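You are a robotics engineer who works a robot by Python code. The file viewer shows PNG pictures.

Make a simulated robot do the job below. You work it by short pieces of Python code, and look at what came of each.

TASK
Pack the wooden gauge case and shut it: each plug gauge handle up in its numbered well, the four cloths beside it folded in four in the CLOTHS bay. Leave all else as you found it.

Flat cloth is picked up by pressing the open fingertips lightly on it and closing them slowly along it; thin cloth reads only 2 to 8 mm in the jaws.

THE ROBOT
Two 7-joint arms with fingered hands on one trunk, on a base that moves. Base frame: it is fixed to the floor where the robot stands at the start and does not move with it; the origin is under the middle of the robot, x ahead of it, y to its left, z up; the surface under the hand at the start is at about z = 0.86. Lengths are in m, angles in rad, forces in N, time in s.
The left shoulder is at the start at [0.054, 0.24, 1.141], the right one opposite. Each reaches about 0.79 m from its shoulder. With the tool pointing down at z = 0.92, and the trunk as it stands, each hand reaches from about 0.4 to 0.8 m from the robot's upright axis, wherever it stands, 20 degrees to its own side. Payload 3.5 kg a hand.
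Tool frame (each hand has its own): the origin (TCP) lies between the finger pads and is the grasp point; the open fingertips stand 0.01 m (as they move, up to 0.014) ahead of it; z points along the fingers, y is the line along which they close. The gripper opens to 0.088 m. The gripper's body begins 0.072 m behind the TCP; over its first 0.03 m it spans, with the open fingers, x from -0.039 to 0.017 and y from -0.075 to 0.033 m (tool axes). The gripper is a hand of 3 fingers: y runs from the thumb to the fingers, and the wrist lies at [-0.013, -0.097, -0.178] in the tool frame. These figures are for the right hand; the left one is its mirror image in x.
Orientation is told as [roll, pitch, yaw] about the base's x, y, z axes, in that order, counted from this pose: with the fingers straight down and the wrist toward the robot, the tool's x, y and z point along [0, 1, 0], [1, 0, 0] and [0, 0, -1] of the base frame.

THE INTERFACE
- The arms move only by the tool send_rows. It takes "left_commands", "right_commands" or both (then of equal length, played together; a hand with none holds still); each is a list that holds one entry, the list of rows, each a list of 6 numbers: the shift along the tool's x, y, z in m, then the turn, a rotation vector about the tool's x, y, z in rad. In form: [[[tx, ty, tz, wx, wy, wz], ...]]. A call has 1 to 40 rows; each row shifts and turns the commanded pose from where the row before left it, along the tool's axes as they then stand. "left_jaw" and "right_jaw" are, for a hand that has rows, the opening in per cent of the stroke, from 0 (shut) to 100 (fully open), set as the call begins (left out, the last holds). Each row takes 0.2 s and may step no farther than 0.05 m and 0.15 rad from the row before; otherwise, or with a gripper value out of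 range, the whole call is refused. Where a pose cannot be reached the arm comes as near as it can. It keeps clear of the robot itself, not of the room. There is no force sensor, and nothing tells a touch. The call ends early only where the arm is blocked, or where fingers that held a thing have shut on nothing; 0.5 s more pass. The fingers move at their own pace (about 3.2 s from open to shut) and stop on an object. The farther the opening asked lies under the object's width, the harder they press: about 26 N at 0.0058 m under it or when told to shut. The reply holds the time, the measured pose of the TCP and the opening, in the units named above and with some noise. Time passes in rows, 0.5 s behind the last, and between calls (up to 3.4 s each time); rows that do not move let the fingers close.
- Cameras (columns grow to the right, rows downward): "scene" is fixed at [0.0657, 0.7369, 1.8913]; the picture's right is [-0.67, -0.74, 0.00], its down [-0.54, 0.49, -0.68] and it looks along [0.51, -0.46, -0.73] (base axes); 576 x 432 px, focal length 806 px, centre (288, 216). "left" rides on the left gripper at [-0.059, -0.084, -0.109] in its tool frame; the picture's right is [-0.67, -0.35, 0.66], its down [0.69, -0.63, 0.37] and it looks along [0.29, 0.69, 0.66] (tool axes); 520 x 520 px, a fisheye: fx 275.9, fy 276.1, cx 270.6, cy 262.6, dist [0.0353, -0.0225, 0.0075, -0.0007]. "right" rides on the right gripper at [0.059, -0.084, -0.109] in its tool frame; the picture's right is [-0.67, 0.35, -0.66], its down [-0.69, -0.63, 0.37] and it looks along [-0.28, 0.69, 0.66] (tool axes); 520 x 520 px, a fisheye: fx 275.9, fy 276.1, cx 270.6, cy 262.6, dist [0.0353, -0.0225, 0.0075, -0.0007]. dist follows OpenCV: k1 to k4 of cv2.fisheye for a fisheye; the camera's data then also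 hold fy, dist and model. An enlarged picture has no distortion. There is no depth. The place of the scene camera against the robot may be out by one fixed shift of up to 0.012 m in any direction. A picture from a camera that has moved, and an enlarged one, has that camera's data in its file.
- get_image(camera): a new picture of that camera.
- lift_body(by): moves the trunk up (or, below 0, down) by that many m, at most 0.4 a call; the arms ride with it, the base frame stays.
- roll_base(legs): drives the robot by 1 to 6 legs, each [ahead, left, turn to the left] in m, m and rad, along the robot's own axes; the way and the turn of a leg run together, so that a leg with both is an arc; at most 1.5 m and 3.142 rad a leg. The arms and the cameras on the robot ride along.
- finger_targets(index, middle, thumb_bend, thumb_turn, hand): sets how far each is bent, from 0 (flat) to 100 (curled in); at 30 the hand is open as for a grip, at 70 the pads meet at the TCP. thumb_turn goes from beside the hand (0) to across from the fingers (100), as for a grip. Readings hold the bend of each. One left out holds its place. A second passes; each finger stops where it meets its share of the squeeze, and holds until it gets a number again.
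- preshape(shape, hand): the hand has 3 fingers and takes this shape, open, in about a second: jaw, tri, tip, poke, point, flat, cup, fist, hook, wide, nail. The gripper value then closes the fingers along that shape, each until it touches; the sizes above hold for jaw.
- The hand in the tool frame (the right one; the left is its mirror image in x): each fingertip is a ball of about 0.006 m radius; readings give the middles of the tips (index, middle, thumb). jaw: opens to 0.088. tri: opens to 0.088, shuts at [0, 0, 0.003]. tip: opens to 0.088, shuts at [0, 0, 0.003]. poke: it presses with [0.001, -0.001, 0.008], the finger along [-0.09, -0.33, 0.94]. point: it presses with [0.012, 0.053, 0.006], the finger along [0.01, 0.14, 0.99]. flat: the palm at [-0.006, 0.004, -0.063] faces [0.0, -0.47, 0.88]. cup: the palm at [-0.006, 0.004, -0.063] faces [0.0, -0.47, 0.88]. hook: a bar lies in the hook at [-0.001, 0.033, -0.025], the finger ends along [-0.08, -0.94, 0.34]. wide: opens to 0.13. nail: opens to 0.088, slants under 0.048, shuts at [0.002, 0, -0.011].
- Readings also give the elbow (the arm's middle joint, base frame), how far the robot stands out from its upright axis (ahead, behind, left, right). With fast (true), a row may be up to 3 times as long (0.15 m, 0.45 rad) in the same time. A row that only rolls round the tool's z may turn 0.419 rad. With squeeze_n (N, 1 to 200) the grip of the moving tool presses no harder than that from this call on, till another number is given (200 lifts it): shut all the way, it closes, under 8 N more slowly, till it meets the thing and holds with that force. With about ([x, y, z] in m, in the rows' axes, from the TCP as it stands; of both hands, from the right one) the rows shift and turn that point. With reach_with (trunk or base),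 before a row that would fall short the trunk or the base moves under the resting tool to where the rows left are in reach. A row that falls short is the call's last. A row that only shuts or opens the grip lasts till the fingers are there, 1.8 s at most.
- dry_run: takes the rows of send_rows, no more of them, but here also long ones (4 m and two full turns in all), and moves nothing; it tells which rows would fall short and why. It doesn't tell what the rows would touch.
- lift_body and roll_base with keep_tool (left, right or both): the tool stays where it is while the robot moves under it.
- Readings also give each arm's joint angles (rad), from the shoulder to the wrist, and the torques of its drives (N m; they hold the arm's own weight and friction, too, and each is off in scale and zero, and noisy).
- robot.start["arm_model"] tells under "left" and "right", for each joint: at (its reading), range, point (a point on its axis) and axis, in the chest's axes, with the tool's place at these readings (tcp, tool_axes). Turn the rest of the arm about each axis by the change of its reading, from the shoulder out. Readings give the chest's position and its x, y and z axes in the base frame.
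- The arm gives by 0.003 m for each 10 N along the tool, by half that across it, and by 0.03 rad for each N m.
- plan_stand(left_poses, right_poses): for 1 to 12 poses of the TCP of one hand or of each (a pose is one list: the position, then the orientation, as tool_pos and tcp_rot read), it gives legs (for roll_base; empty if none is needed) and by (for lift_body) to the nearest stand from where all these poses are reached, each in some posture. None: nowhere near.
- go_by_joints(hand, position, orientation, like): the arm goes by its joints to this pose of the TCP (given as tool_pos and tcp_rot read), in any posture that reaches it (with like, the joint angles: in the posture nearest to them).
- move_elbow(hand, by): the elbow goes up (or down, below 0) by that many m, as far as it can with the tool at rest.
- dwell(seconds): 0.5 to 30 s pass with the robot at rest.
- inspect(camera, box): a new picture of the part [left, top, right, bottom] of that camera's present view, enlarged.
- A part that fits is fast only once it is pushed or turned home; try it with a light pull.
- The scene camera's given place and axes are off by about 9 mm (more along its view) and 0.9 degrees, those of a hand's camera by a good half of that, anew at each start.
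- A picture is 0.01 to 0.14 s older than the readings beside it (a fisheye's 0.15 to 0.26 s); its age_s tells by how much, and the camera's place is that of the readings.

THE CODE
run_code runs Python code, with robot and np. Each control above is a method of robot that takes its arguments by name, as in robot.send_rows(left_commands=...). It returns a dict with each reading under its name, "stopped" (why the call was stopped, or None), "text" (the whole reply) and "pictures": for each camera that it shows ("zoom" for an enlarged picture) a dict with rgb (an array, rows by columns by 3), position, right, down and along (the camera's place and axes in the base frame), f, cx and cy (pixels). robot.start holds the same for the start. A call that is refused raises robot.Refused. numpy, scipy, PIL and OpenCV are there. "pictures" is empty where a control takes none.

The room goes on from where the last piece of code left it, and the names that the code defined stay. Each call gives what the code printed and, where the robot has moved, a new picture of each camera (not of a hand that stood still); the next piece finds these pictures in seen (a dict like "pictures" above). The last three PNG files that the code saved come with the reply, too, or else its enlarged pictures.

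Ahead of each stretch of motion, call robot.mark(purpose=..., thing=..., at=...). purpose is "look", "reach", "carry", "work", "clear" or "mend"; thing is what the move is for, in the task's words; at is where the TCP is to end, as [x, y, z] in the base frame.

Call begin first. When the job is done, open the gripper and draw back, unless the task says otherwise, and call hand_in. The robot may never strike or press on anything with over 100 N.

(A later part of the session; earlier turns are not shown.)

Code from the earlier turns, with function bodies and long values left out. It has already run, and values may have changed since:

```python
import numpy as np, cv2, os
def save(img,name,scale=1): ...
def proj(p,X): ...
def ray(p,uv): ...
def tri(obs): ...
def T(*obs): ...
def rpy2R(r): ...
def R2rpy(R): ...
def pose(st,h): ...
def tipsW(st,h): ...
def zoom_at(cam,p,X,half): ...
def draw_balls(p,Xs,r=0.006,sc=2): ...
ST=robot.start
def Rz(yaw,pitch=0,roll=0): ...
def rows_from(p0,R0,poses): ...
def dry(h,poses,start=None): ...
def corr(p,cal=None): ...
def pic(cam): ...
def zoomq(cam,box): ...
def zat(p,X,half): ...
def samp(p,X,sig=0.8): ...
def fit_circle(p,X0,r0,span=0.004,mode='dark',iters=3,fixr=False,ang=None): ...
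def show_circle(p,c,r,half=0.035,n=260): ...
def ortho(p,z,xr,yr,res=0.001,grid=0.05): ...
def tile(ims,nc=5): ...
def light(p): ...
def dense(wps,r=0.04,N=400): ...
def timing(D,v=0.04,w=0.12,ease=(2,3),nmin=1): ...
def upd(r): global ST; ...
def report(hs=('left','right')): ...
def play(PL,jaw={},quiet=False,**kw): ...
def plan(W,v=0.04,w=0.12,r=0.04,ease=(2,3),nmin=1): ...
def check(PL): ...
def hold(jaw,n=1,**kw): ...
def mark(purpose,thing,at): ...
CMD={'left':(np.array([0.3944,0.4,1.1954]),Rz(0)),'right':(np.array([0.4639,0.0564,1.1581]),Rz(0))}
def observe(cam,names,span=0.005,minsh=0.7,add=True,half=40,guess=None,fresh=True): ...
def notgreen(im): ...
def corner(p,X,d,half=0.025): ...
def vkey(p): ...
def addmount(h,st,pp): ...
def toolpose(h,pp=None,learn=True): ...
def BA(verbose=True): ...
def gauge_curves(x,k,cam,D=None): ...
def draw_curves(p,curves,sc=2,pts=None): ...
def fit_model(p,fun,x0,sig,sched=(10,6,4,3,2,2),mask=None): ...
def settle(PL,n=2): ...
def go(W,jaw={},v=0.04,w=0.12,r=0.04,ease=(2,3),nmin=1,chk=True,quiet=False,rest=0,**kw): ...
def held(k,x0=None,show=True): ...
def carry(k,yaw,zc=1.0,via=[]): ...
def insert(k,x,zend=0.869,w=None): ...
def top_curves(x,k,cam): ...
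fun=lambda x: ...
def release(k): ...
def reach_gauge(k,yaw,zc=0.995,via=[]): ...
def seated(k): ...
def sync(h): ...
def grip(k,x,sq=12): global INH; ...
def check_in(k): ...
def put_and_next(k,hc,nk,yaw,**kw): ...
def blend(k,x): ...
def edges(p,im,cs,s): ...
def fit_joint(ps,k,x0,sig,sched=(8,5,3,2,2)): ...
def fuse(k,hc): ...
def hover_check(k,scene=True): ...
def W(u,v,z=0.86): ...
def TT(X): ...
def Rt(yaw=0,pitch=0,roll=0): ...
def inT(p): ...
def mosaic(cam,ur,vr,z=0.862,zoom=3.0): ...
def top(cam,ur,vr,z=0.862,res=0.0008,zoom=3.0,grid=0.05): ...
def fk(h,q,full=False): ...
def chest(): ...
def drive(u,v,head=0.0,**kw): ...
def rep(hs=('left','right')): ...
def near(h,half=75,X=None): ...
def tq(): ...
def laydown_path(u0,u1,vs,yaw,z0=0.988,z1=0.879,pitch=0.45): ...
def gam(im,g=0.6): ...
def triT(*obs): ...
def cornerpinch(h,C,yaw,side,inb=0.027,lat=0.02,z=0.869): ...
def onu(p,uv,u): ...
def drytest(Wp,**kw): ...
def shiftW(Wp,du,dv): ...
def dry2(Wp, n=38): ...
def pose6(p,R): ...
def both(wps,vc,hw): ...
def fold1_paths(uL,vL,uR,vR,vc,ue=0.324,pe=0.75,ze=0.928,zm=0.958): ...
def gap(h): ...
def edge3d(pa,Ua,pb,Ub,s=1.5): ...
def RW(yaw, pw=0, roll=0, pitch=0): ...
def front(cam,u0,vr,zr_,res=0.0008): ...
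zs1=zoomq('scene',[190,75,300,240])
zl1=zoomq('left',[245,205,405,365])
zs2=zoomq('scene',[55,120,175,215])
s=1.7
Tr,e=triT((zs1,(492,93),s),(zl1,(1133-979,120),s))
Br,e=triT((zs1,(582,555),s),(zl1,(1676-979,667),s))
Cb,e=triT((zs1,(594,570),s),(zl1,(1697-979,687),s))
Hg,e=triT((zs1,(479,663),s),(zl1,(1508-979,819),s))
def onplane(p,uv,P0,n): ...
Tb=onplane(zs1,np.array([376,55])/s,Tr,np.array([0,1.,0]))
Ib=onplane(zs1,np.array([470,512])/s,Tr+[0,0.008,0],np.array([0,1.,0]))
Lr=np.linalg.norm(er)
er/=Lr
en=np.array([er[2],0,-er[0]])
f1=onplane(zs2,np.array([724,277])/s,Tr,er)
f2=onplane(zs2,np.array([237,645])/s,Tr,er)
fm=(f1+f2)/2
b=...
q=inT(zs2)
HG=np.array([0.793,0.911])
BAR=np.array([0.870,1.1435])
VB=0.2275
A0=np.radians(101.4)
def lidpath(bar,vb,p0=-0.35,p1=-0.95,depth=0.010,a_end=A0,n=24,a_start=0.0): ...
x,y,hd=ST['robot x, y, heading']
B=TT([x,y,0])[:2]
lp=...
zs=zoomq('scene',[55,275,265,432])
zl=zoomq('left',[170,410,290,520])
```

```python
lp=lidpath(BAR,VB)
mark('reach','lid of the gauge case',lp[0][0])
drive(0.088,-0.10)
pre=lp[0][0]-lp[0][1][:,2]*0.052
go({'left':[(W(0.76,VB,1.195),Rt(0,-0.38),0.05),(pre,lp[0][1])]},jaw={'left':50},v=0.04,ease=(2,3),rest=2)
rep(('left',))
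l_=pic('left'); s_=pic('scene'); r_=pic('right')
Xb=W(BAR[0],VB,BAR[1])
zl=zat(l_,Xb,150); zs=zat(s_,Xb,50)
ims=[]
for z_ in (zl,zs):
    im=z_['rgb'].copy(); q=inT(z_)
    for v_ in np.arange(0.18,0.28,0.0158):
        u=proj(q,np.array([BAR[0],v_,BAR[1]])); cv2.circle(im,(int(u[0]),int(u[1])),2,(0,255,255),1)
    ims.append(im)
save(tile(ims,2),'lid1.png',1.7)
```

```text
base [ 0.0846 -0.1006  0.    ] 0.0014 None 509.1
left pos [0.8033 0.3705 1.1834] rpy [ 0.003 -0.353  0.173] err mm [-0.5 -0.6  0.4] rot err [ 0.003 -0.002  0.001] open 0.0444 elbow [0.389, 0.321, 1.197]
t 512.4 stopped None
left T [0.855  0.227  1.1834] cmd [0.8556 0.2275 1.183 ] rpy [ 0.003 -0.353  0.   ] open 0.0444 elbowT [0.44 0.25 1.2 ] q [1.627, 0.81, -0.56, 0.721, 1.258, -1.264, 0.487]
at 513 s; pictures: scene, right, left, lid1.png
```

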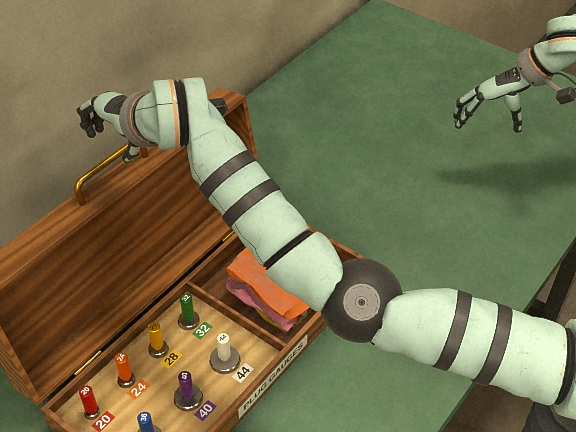

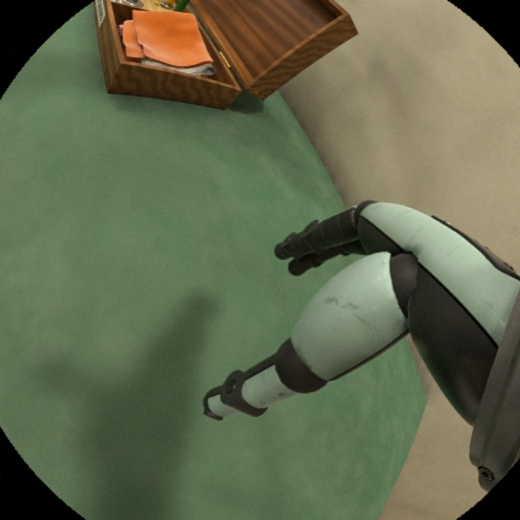

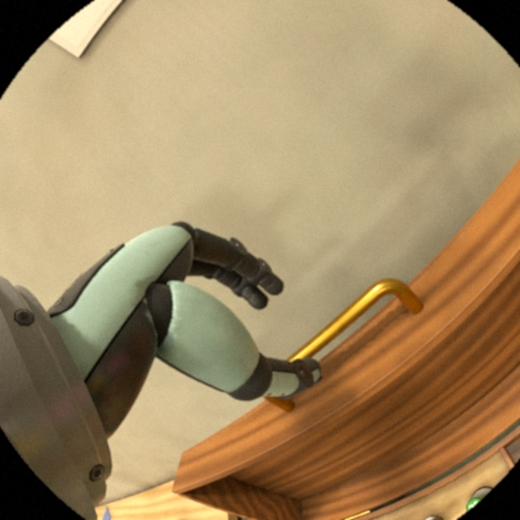

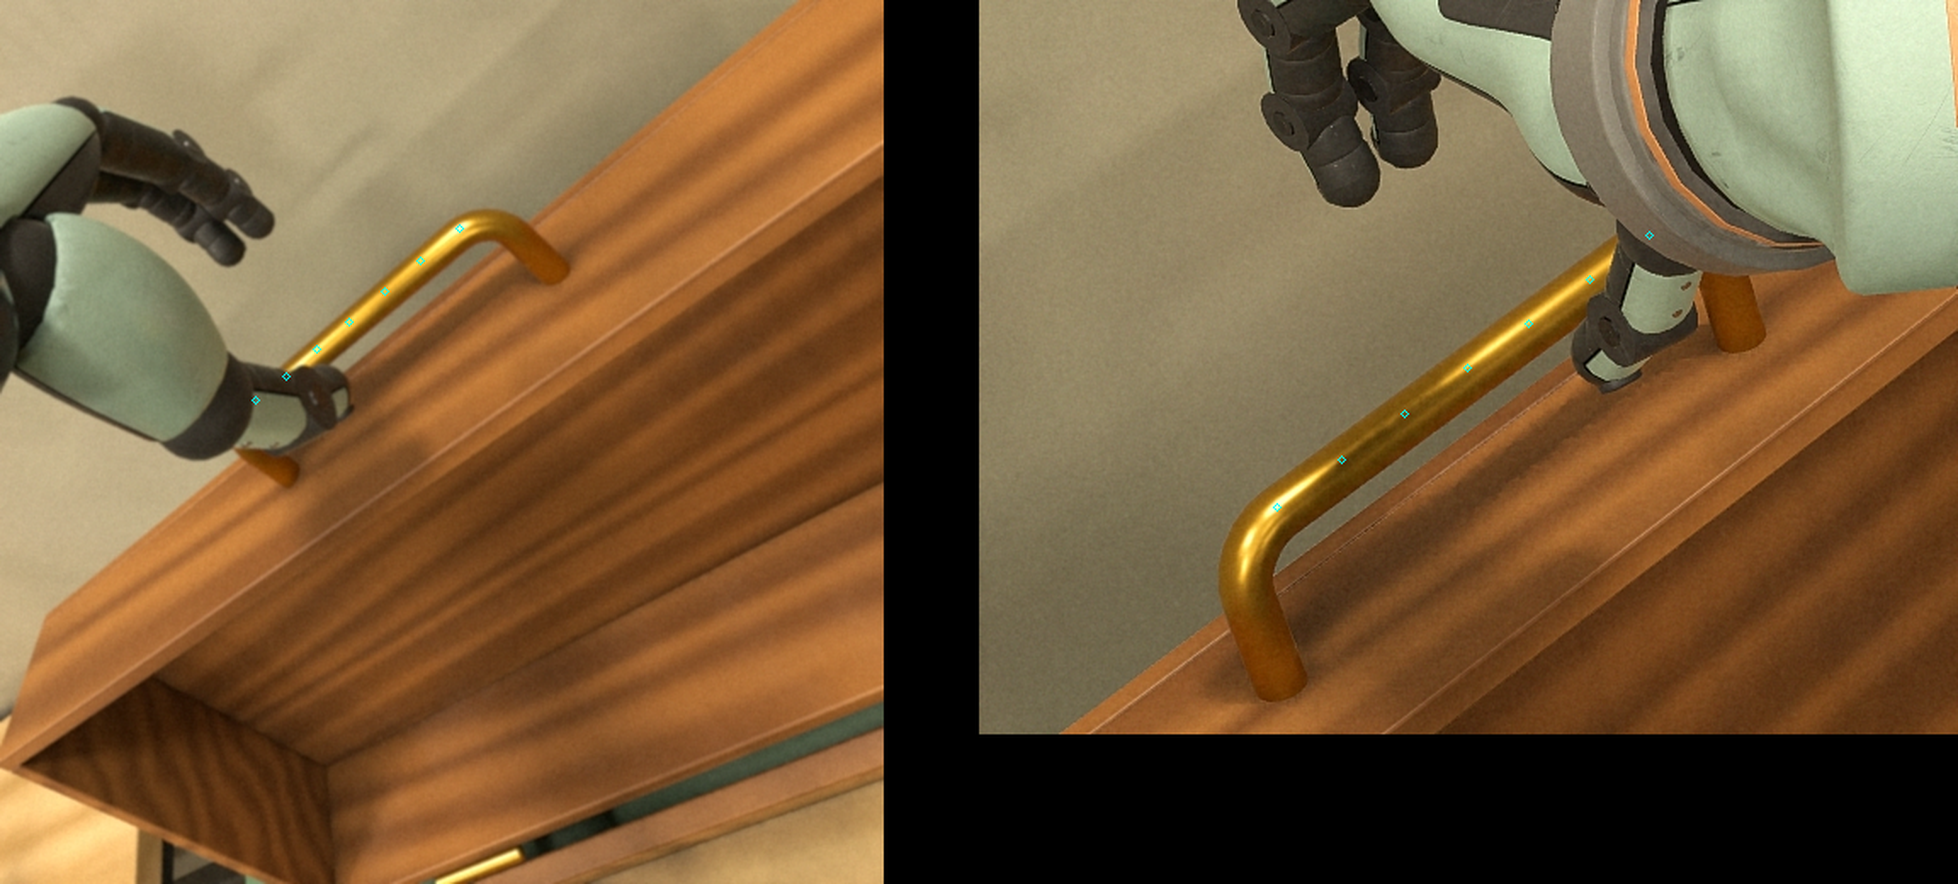

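```python
zr=zat(r_,W(0.68,0.07,0.91),62)
lp=lidpath(BAR,VB,depth=0.009)
go({'left':[(lp[0][0],lp[0][1])]},jaw={'left':30},v=0.016,ease=(1,3))
hold({'left':0},5,squeeze_n=12)
print(gap('left'),ST['left_fingertips'],ST['left_bend'])
l_=pic('left'); s_=pic('scene')
save(tile([near('left',90)['rgb'],zat(s_,Xb,40)['rgb'],zr['rgb']],3),'lid1.png',1.12)
```

```text
left pos [0.8217 0.3737 1.1354] rpy [ 0.002 -0.353  0.173] err mm [ 0.7 -0.4  0.4] rot err [ 0.002 -0.003  0.001] open 0.0266 elbow [0.397, 0.311, 1.18]
t 516.4 stopped None
left pos [0.8212 0.3741 1.1343] rpy [ 0.002 -0.353  0.175] err mm [ 0.2  0.  -0.7] rot err [ 0.002 -0.003  0.003] open 0.0 elbow [0.397, 0.312, 1.178]
t 518.9 stopped None
0.0067 [[-0.0058, 0.0011, 0.0028], [0.0093, 0.0017, 0.0006], [-0.0004, -0.0053, 0.0023]] [71.0, 72.0, 71.0, 100.0]
at 519 s; pictures: scene, left, lid1.png
```

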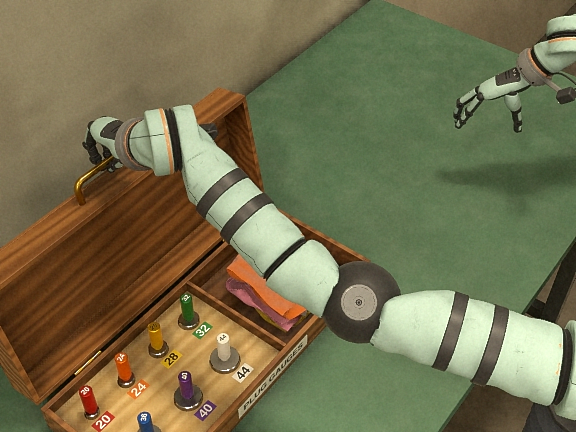

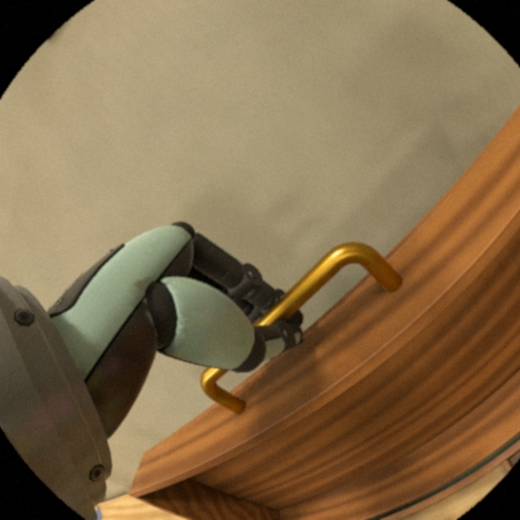

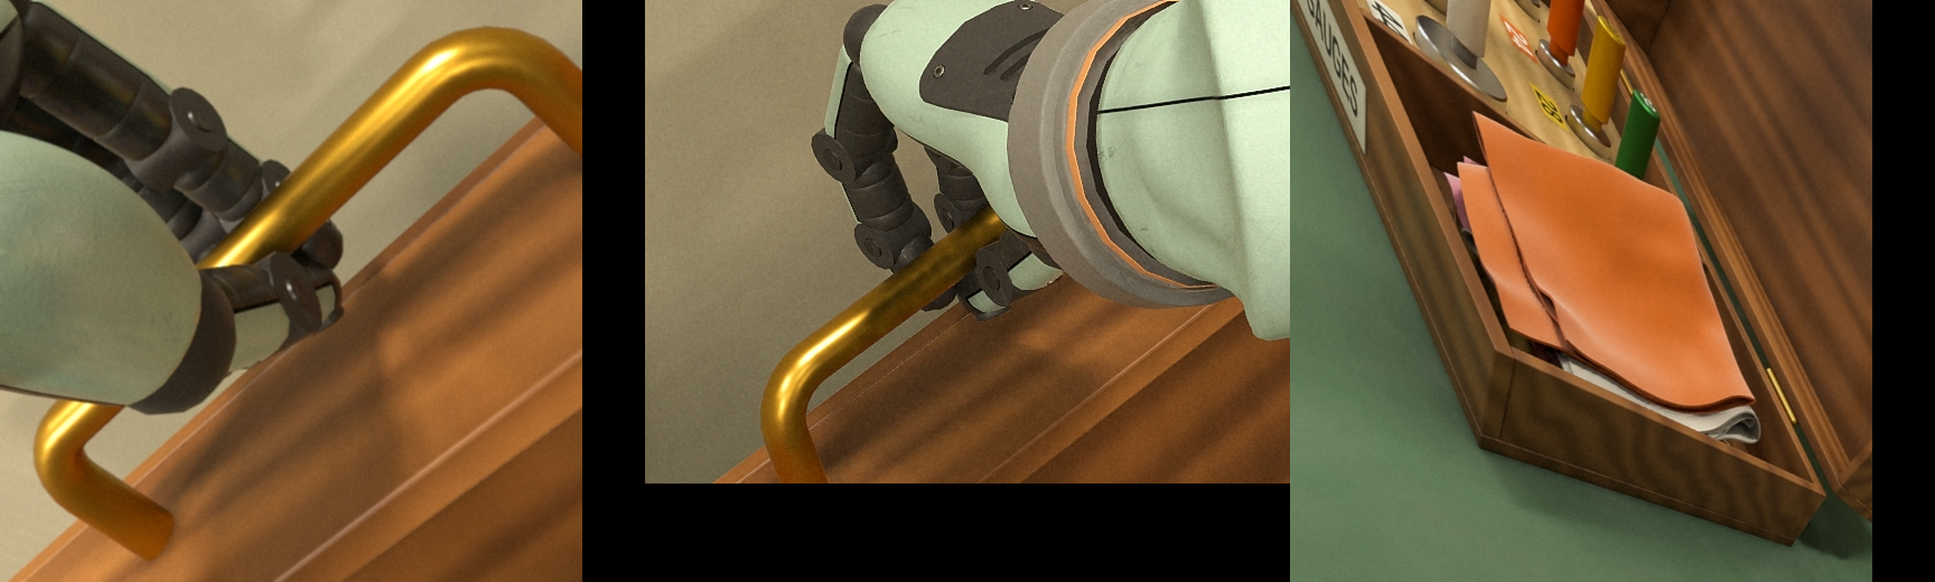

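```python
def lidpath2(a0,a1,n=20):
    out=[]
    for a in np.linspace(a0,a1,n):
        out.append(lidpath(BAR,VB,depth=0.009+0.003*min(1,a/0.5),a_start=a,a_end=a,n=1)[0])
    return out
mark('work','lid of the gauge case',lidpath2(A0,A0,1)[0][0])
go({'left':lidpath2(0.04,np.radians(93),30)},v=0.019,ease=(4,4),rest=1)
print(gap('left'),ST['left_fingertips'])
l_=pic('left'); s_=pic('scene'); r_=pic('right')
save(tile([near('left',170)['rgb'],zat(s_,W(0.64,0.06,0.92),70)['rgb'],zat(r_,W(0.68,0.0,0.92),70)['rgb']],3),'lid1.png',1.12)
```

```text
left pos [0.5195 0.3215 0.9687] rpy [ 0.004 -0.897  0.171] err mm [0.8 0.1 0.4] rot err [0.002 0.004 0.002] open 0.0 elbow [0.052, 0.403, 0.97]
t 524.8 stopped None
0.0086 [[-0.0042, 0.0021, 0.0029], [0.0095, 0.001, 0.0006], [-0.0001, -0.007, 0.0029]]
at 525 s; pictures: scene, left, lid1.png
```

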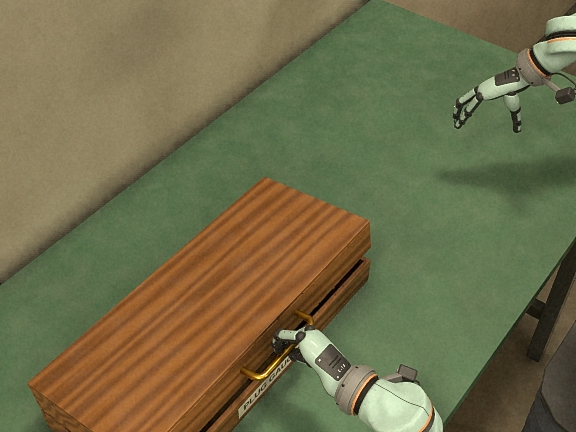

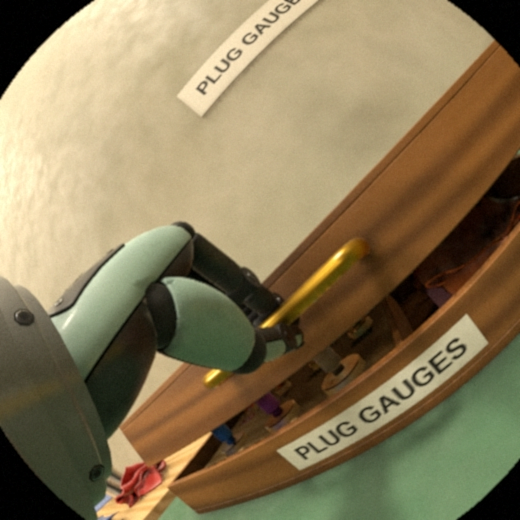

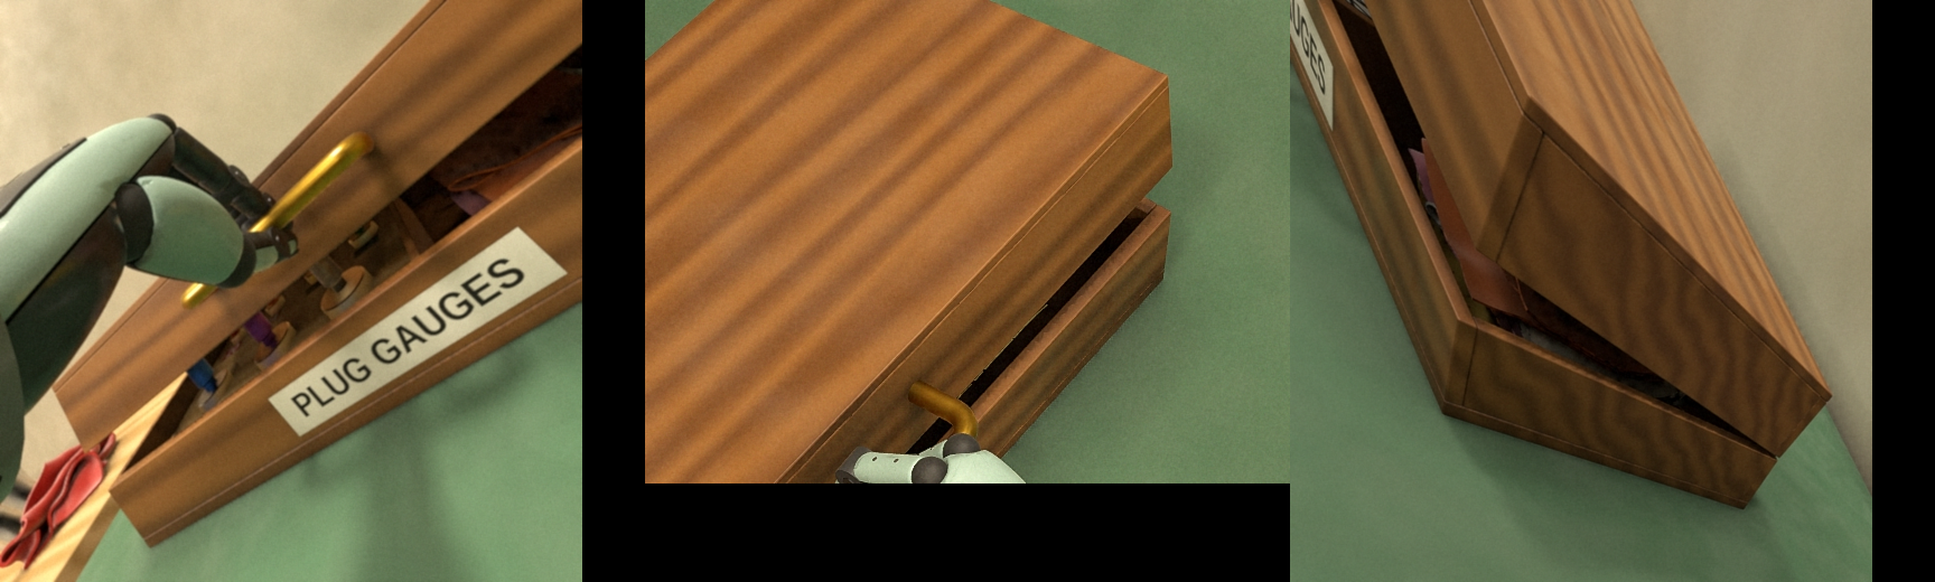

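```python
go({'left':lidpath2(np.radians(94),np.radians(101.9),6)},v=0.009,ease=(1,3),rest=1)
print(gap('left'),ST['left_fingertips'])
l_=pic('left'); s_=pic('scene'); r_=pic('right')
save(tile([near('left',170)['rgb'],zat(s_,W(0.64,0.06,0.92),70)['rgb'],zat(r_,W(0.68,0.0,0.92),70)['rgb']],3),'lid1.png',1.12)
```

```text
left pos [0.5124 0.32   0.9348] rpy [ 0.003 -0.953  0.171] err mm [ 0.4 -0.2  3.3] rot err [0.002 0.    0.001] open 0.0 elbow [0.032, 0.367, 0.936]
t 529.1 stopped None
0.0098 [[-0.0028, 0.004, 0.0035], [0.0095, 0.0028, 0.0002], [0.0014, -0.0064, 0.0018]]
at 530 s; pictures: scene, left, lid1.png
```

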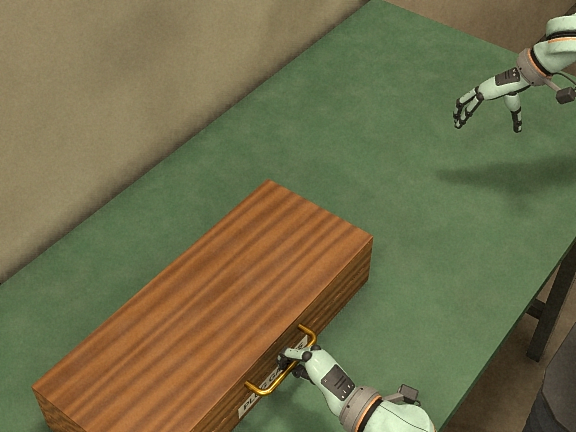

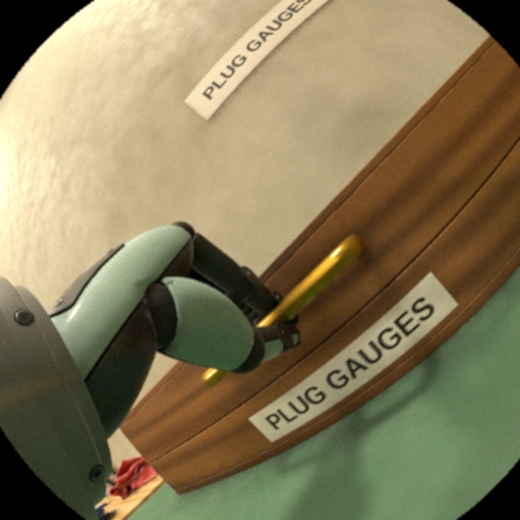

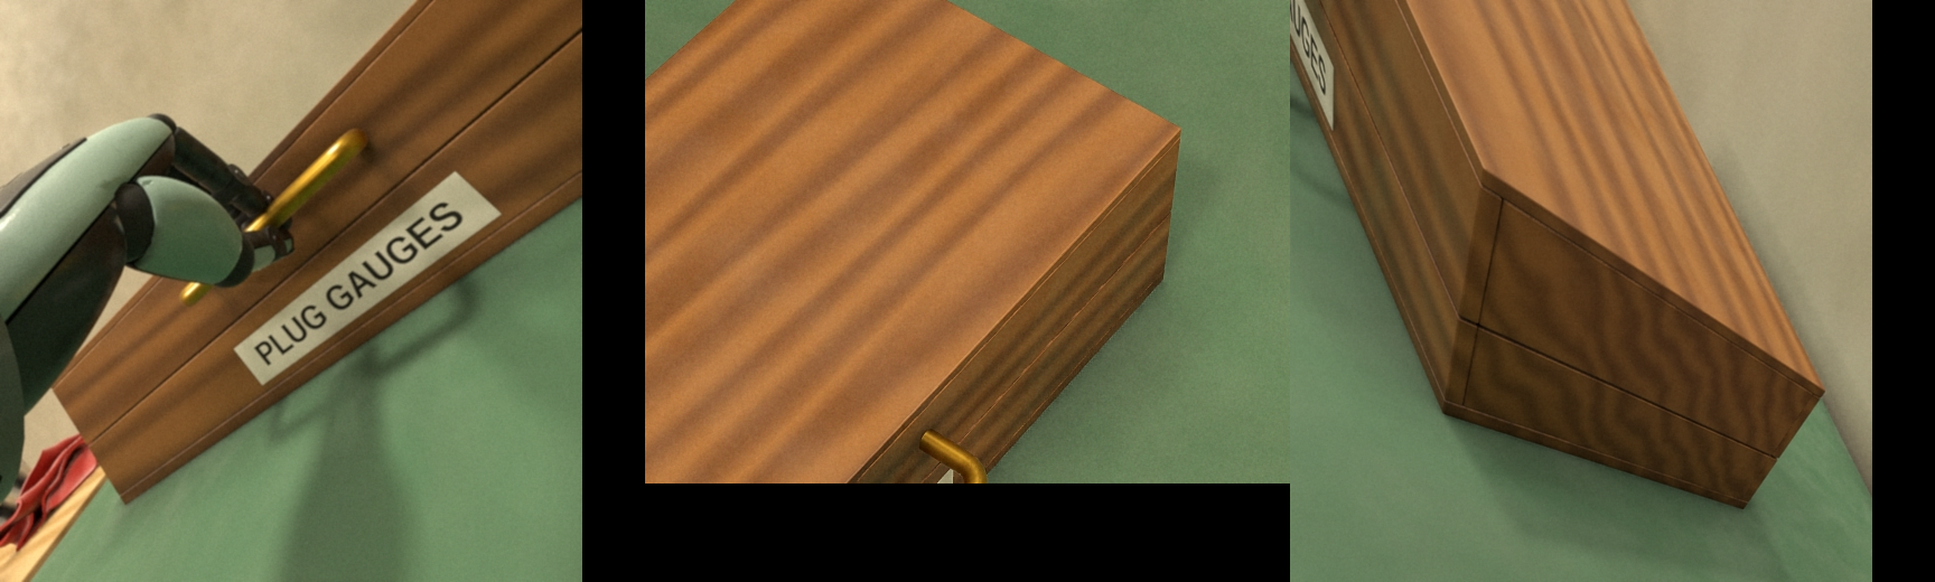

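```python
p0,R0=CMD['left']
endp=W(0.47,VB,1.04)
W1={'left':[(p0-R0[:,2]*0.005+[0,0,0.002],R0)]}
W2={'left':[(p0-R0[:,2]*0.042+[0,0,0.002],R0)]}
W3={'left':[(endp,Rt(0,-0.25))]}
dry2({'left':W1['left']+W2['left']+W3['left']},n=12)
mark('clear','lid of the gauge case',endp)
go(W1,jaw={'left':30},v=0.002,ease=(0,0),nmin=4)
go(W2,v=0.018,ease=(1,0))
go(W3,jaw={'left':100},v=0.025,ease=(0,3),rest=3,squeeze_n=200)
rep()
l_=pic('left'); s_=pic('scene'); r_=pic('right')
save(tile([zat(l_,W(0.60,0.23,0.91),170)['rgb'],zat(s_,W(0.66,0.22,0.92),140)['rgb'],zat(r_,W(0.68,0.0,0.92),70)['rgb']],3),'end.png',1.12)
```

```text
per 4 | left hand would fall short: row 9, 10, 11, 12 (row 9: joint 4 at its end (1 is at the shoulder); short by 0.005 m and 0.035 rad; the last pose is in reach with the trunk moved by 0.05 m; with reach_with the robot looks for a place from which the rows are in reach)
left pos [0.508  0.3189 0.9368] rpy [ 0.005 -0.949  0.171] err mm [-0.  -0.6  0.5] rot err [0.002 0.004 0.002] open 0.0283 elbow [0.029, 0.369, 0.939]
t 533.5 stopped None
left pos [0.4784 0.3128 0.9584] rpy [ 0.005 -0.949  0.171] err mm [ 0.1 -1.5  0.6] rot err [0.002 0.004 0.002] open 0.0281 elbow [0.003, 0.374, 0.957]
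t 534.6 stopped None
DRY: left hand would fall short: row 2, 3, 4, 5, 6, 7, 8 (row 2: joint 4 at its end (1 is at the shoulder); short by 0.009 m and 0.052 rad; the last pose is in reach with the trunk moved by 0.05 m; with reach_with the robot looks for a place from which the rows are in reach)
left fingertips at the last pose, as now bent (base frame): [[0.444, 0.302, 1.042], [0.441, 0.316, 1.042], [0.405, 0.301, 1.033]]
Traceback (most recent call last):
  File "code182", line 10, in <module>
    go(W3,jaw={'left':100},v=0.025,ease=(0,3),rest=3,squeeze_n=200)
    ~~^^^^^^^^^^^^^^^^^^^^^^^^^^^^^^^^^^^^^^^^^^^^^^^^^^^^^^^^^^^^^
  File "code21", line 6, in go
    if chk and not check(PL): raise RuntimeError('not in reach')
                              ^^^^^^^^^^^^^^^^^^^^^^^^^^^^^^^^^^
RuntimeError: not in reach
at 535 s; pictures: scene, left
```

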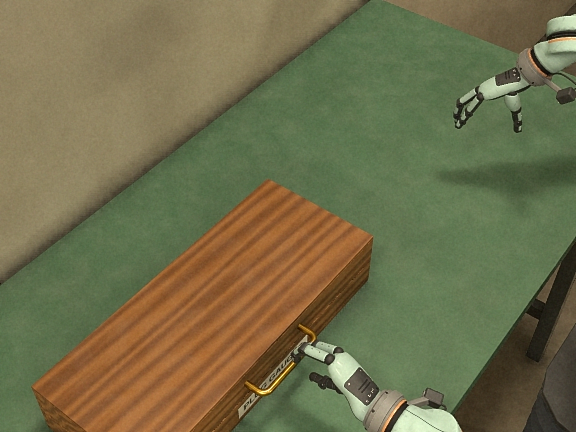

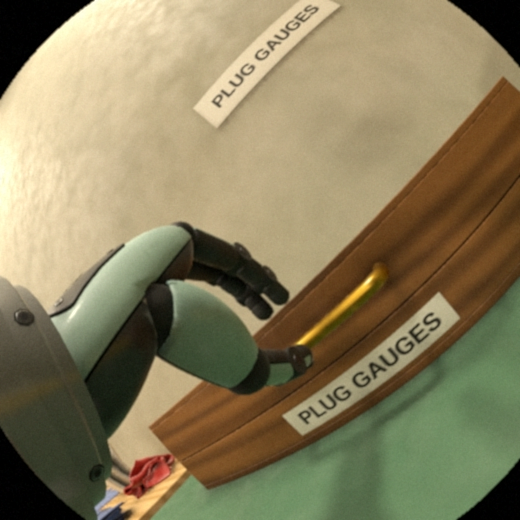

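```python
done=False
for endp,pe in [(W(0.50,VB,1.07),-0.1),(W(0.515,VB,1.08),-0.1),(W(0.525,VB,1.09),0.0)]:
    W3={'left':[(endp,Rt(0,pe))]}
    if check(plan(W3,v=0.025,ease=(1,3))):
        mark('clear','lid of the gauge case',endp)
        go(W3,jaw={'left':100},v=0.025,ease=(1,3),rest=4); done=True; break
rep()
l_=pic('left'); s_=pic('scene'); r_=pic('right')
save(tile([zat(l_,W(0.60,0.23,0.91),170)['rgb'],zat(s_,W(0.66,0.22,0.92),140)['rgb'],zat(r_,W(0.68,0.0,0.92),70)['rgb']],3),'end.png',1.12)
```

```text
DRY: left hand would fall short: row 3, 4, 5, 6 (row 3: joint 4 at its end (1 is at the shoulder); short by 0.011 m and 0.087 rad; another posture of the arm reaches the last pose; with reach_with the robot looks for a place from which the rows are in reach)
left fingertips at the last pose, as now bent (base frame): [[0.473, 0.308, 1.069], [0.471, 0.321, 1.069], [0.434, 0.306, 1.066]]
DRY: left hand would fall short: row 3 (row 3: joint 4 at its end (1 is at the shoulder); short by 0.008 m and 0.052 rad; another posture of the arm reaches the last pose; with reach_with the robot looks for a place from which the rows are in reach)
left fingertips at the last pose, as now bent (base frame): [[0.488, 0.31, 1.079], [0.486, 0.324, 1.079], [0.449, 0.308, 1.076]]
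left pos [0.4787 0.3132 1.0902] rpy [ 0.    -0.007  0.169] err mm [ 0.6 -1.1  0.2] rot err [ 0.001 -0.007 -0.004] open 0.0866 elbow [0.119, 0.435, 1.269]
t 539.9 stopped None
left T [0.5254 0.2263 1.0902] cmd [0.525  0.2275 1.09  ] rpy [-0.    -0.007 -0.004] open 0.0866 elbowT [0.19 0.41 1.27] q [-0.391, 2.002, 0.785, 2.138, 1.895, -1.239, 1.196]
right T [ 0.558  -0.3372  0.9907] cmd [ 0.5577 -0.3366  0.991 ] rpy [ 0.    -0.002  0.501] open 0.0809 elbowT [ 0.29 -0.58  1.29] q [2.175, 1.536, -2.162, 2.187, -1.951, 0.651, -2.616]
at 540 s; pictures: scene, left, end.png
```

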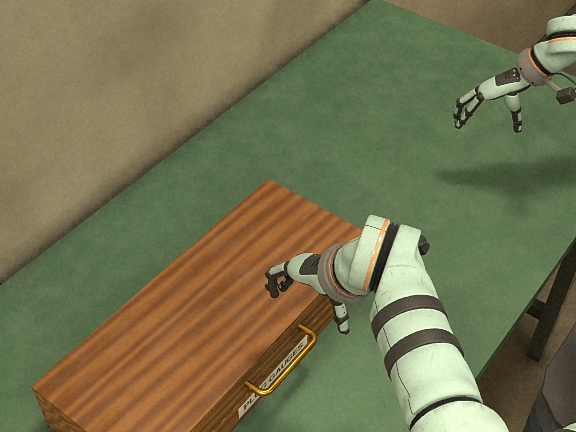

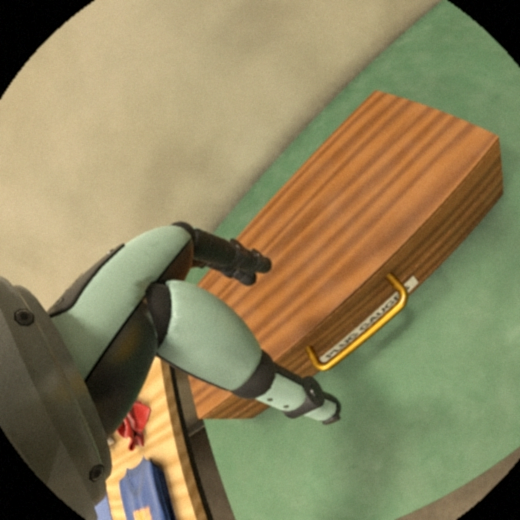

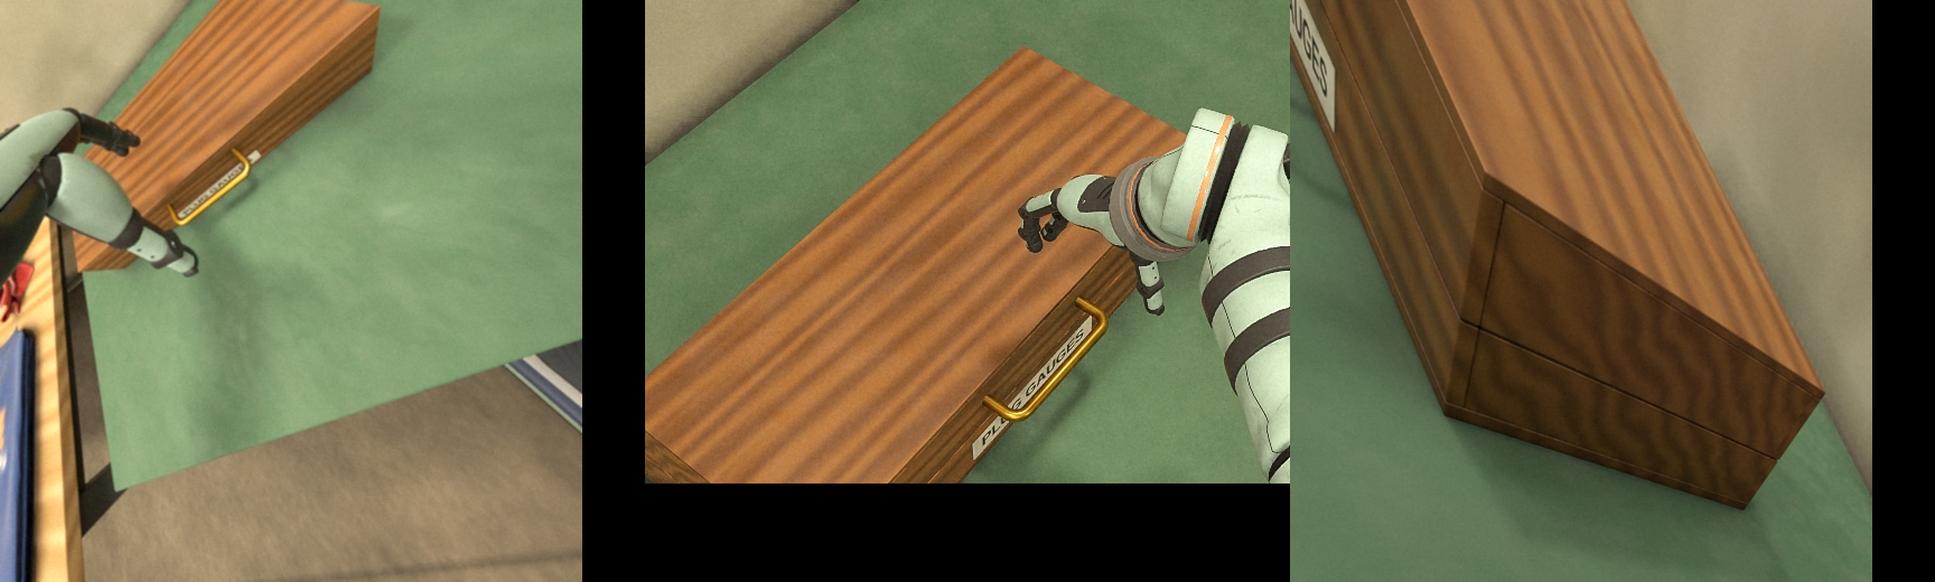

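Request:
hand_in()

```text
Handed in.
```

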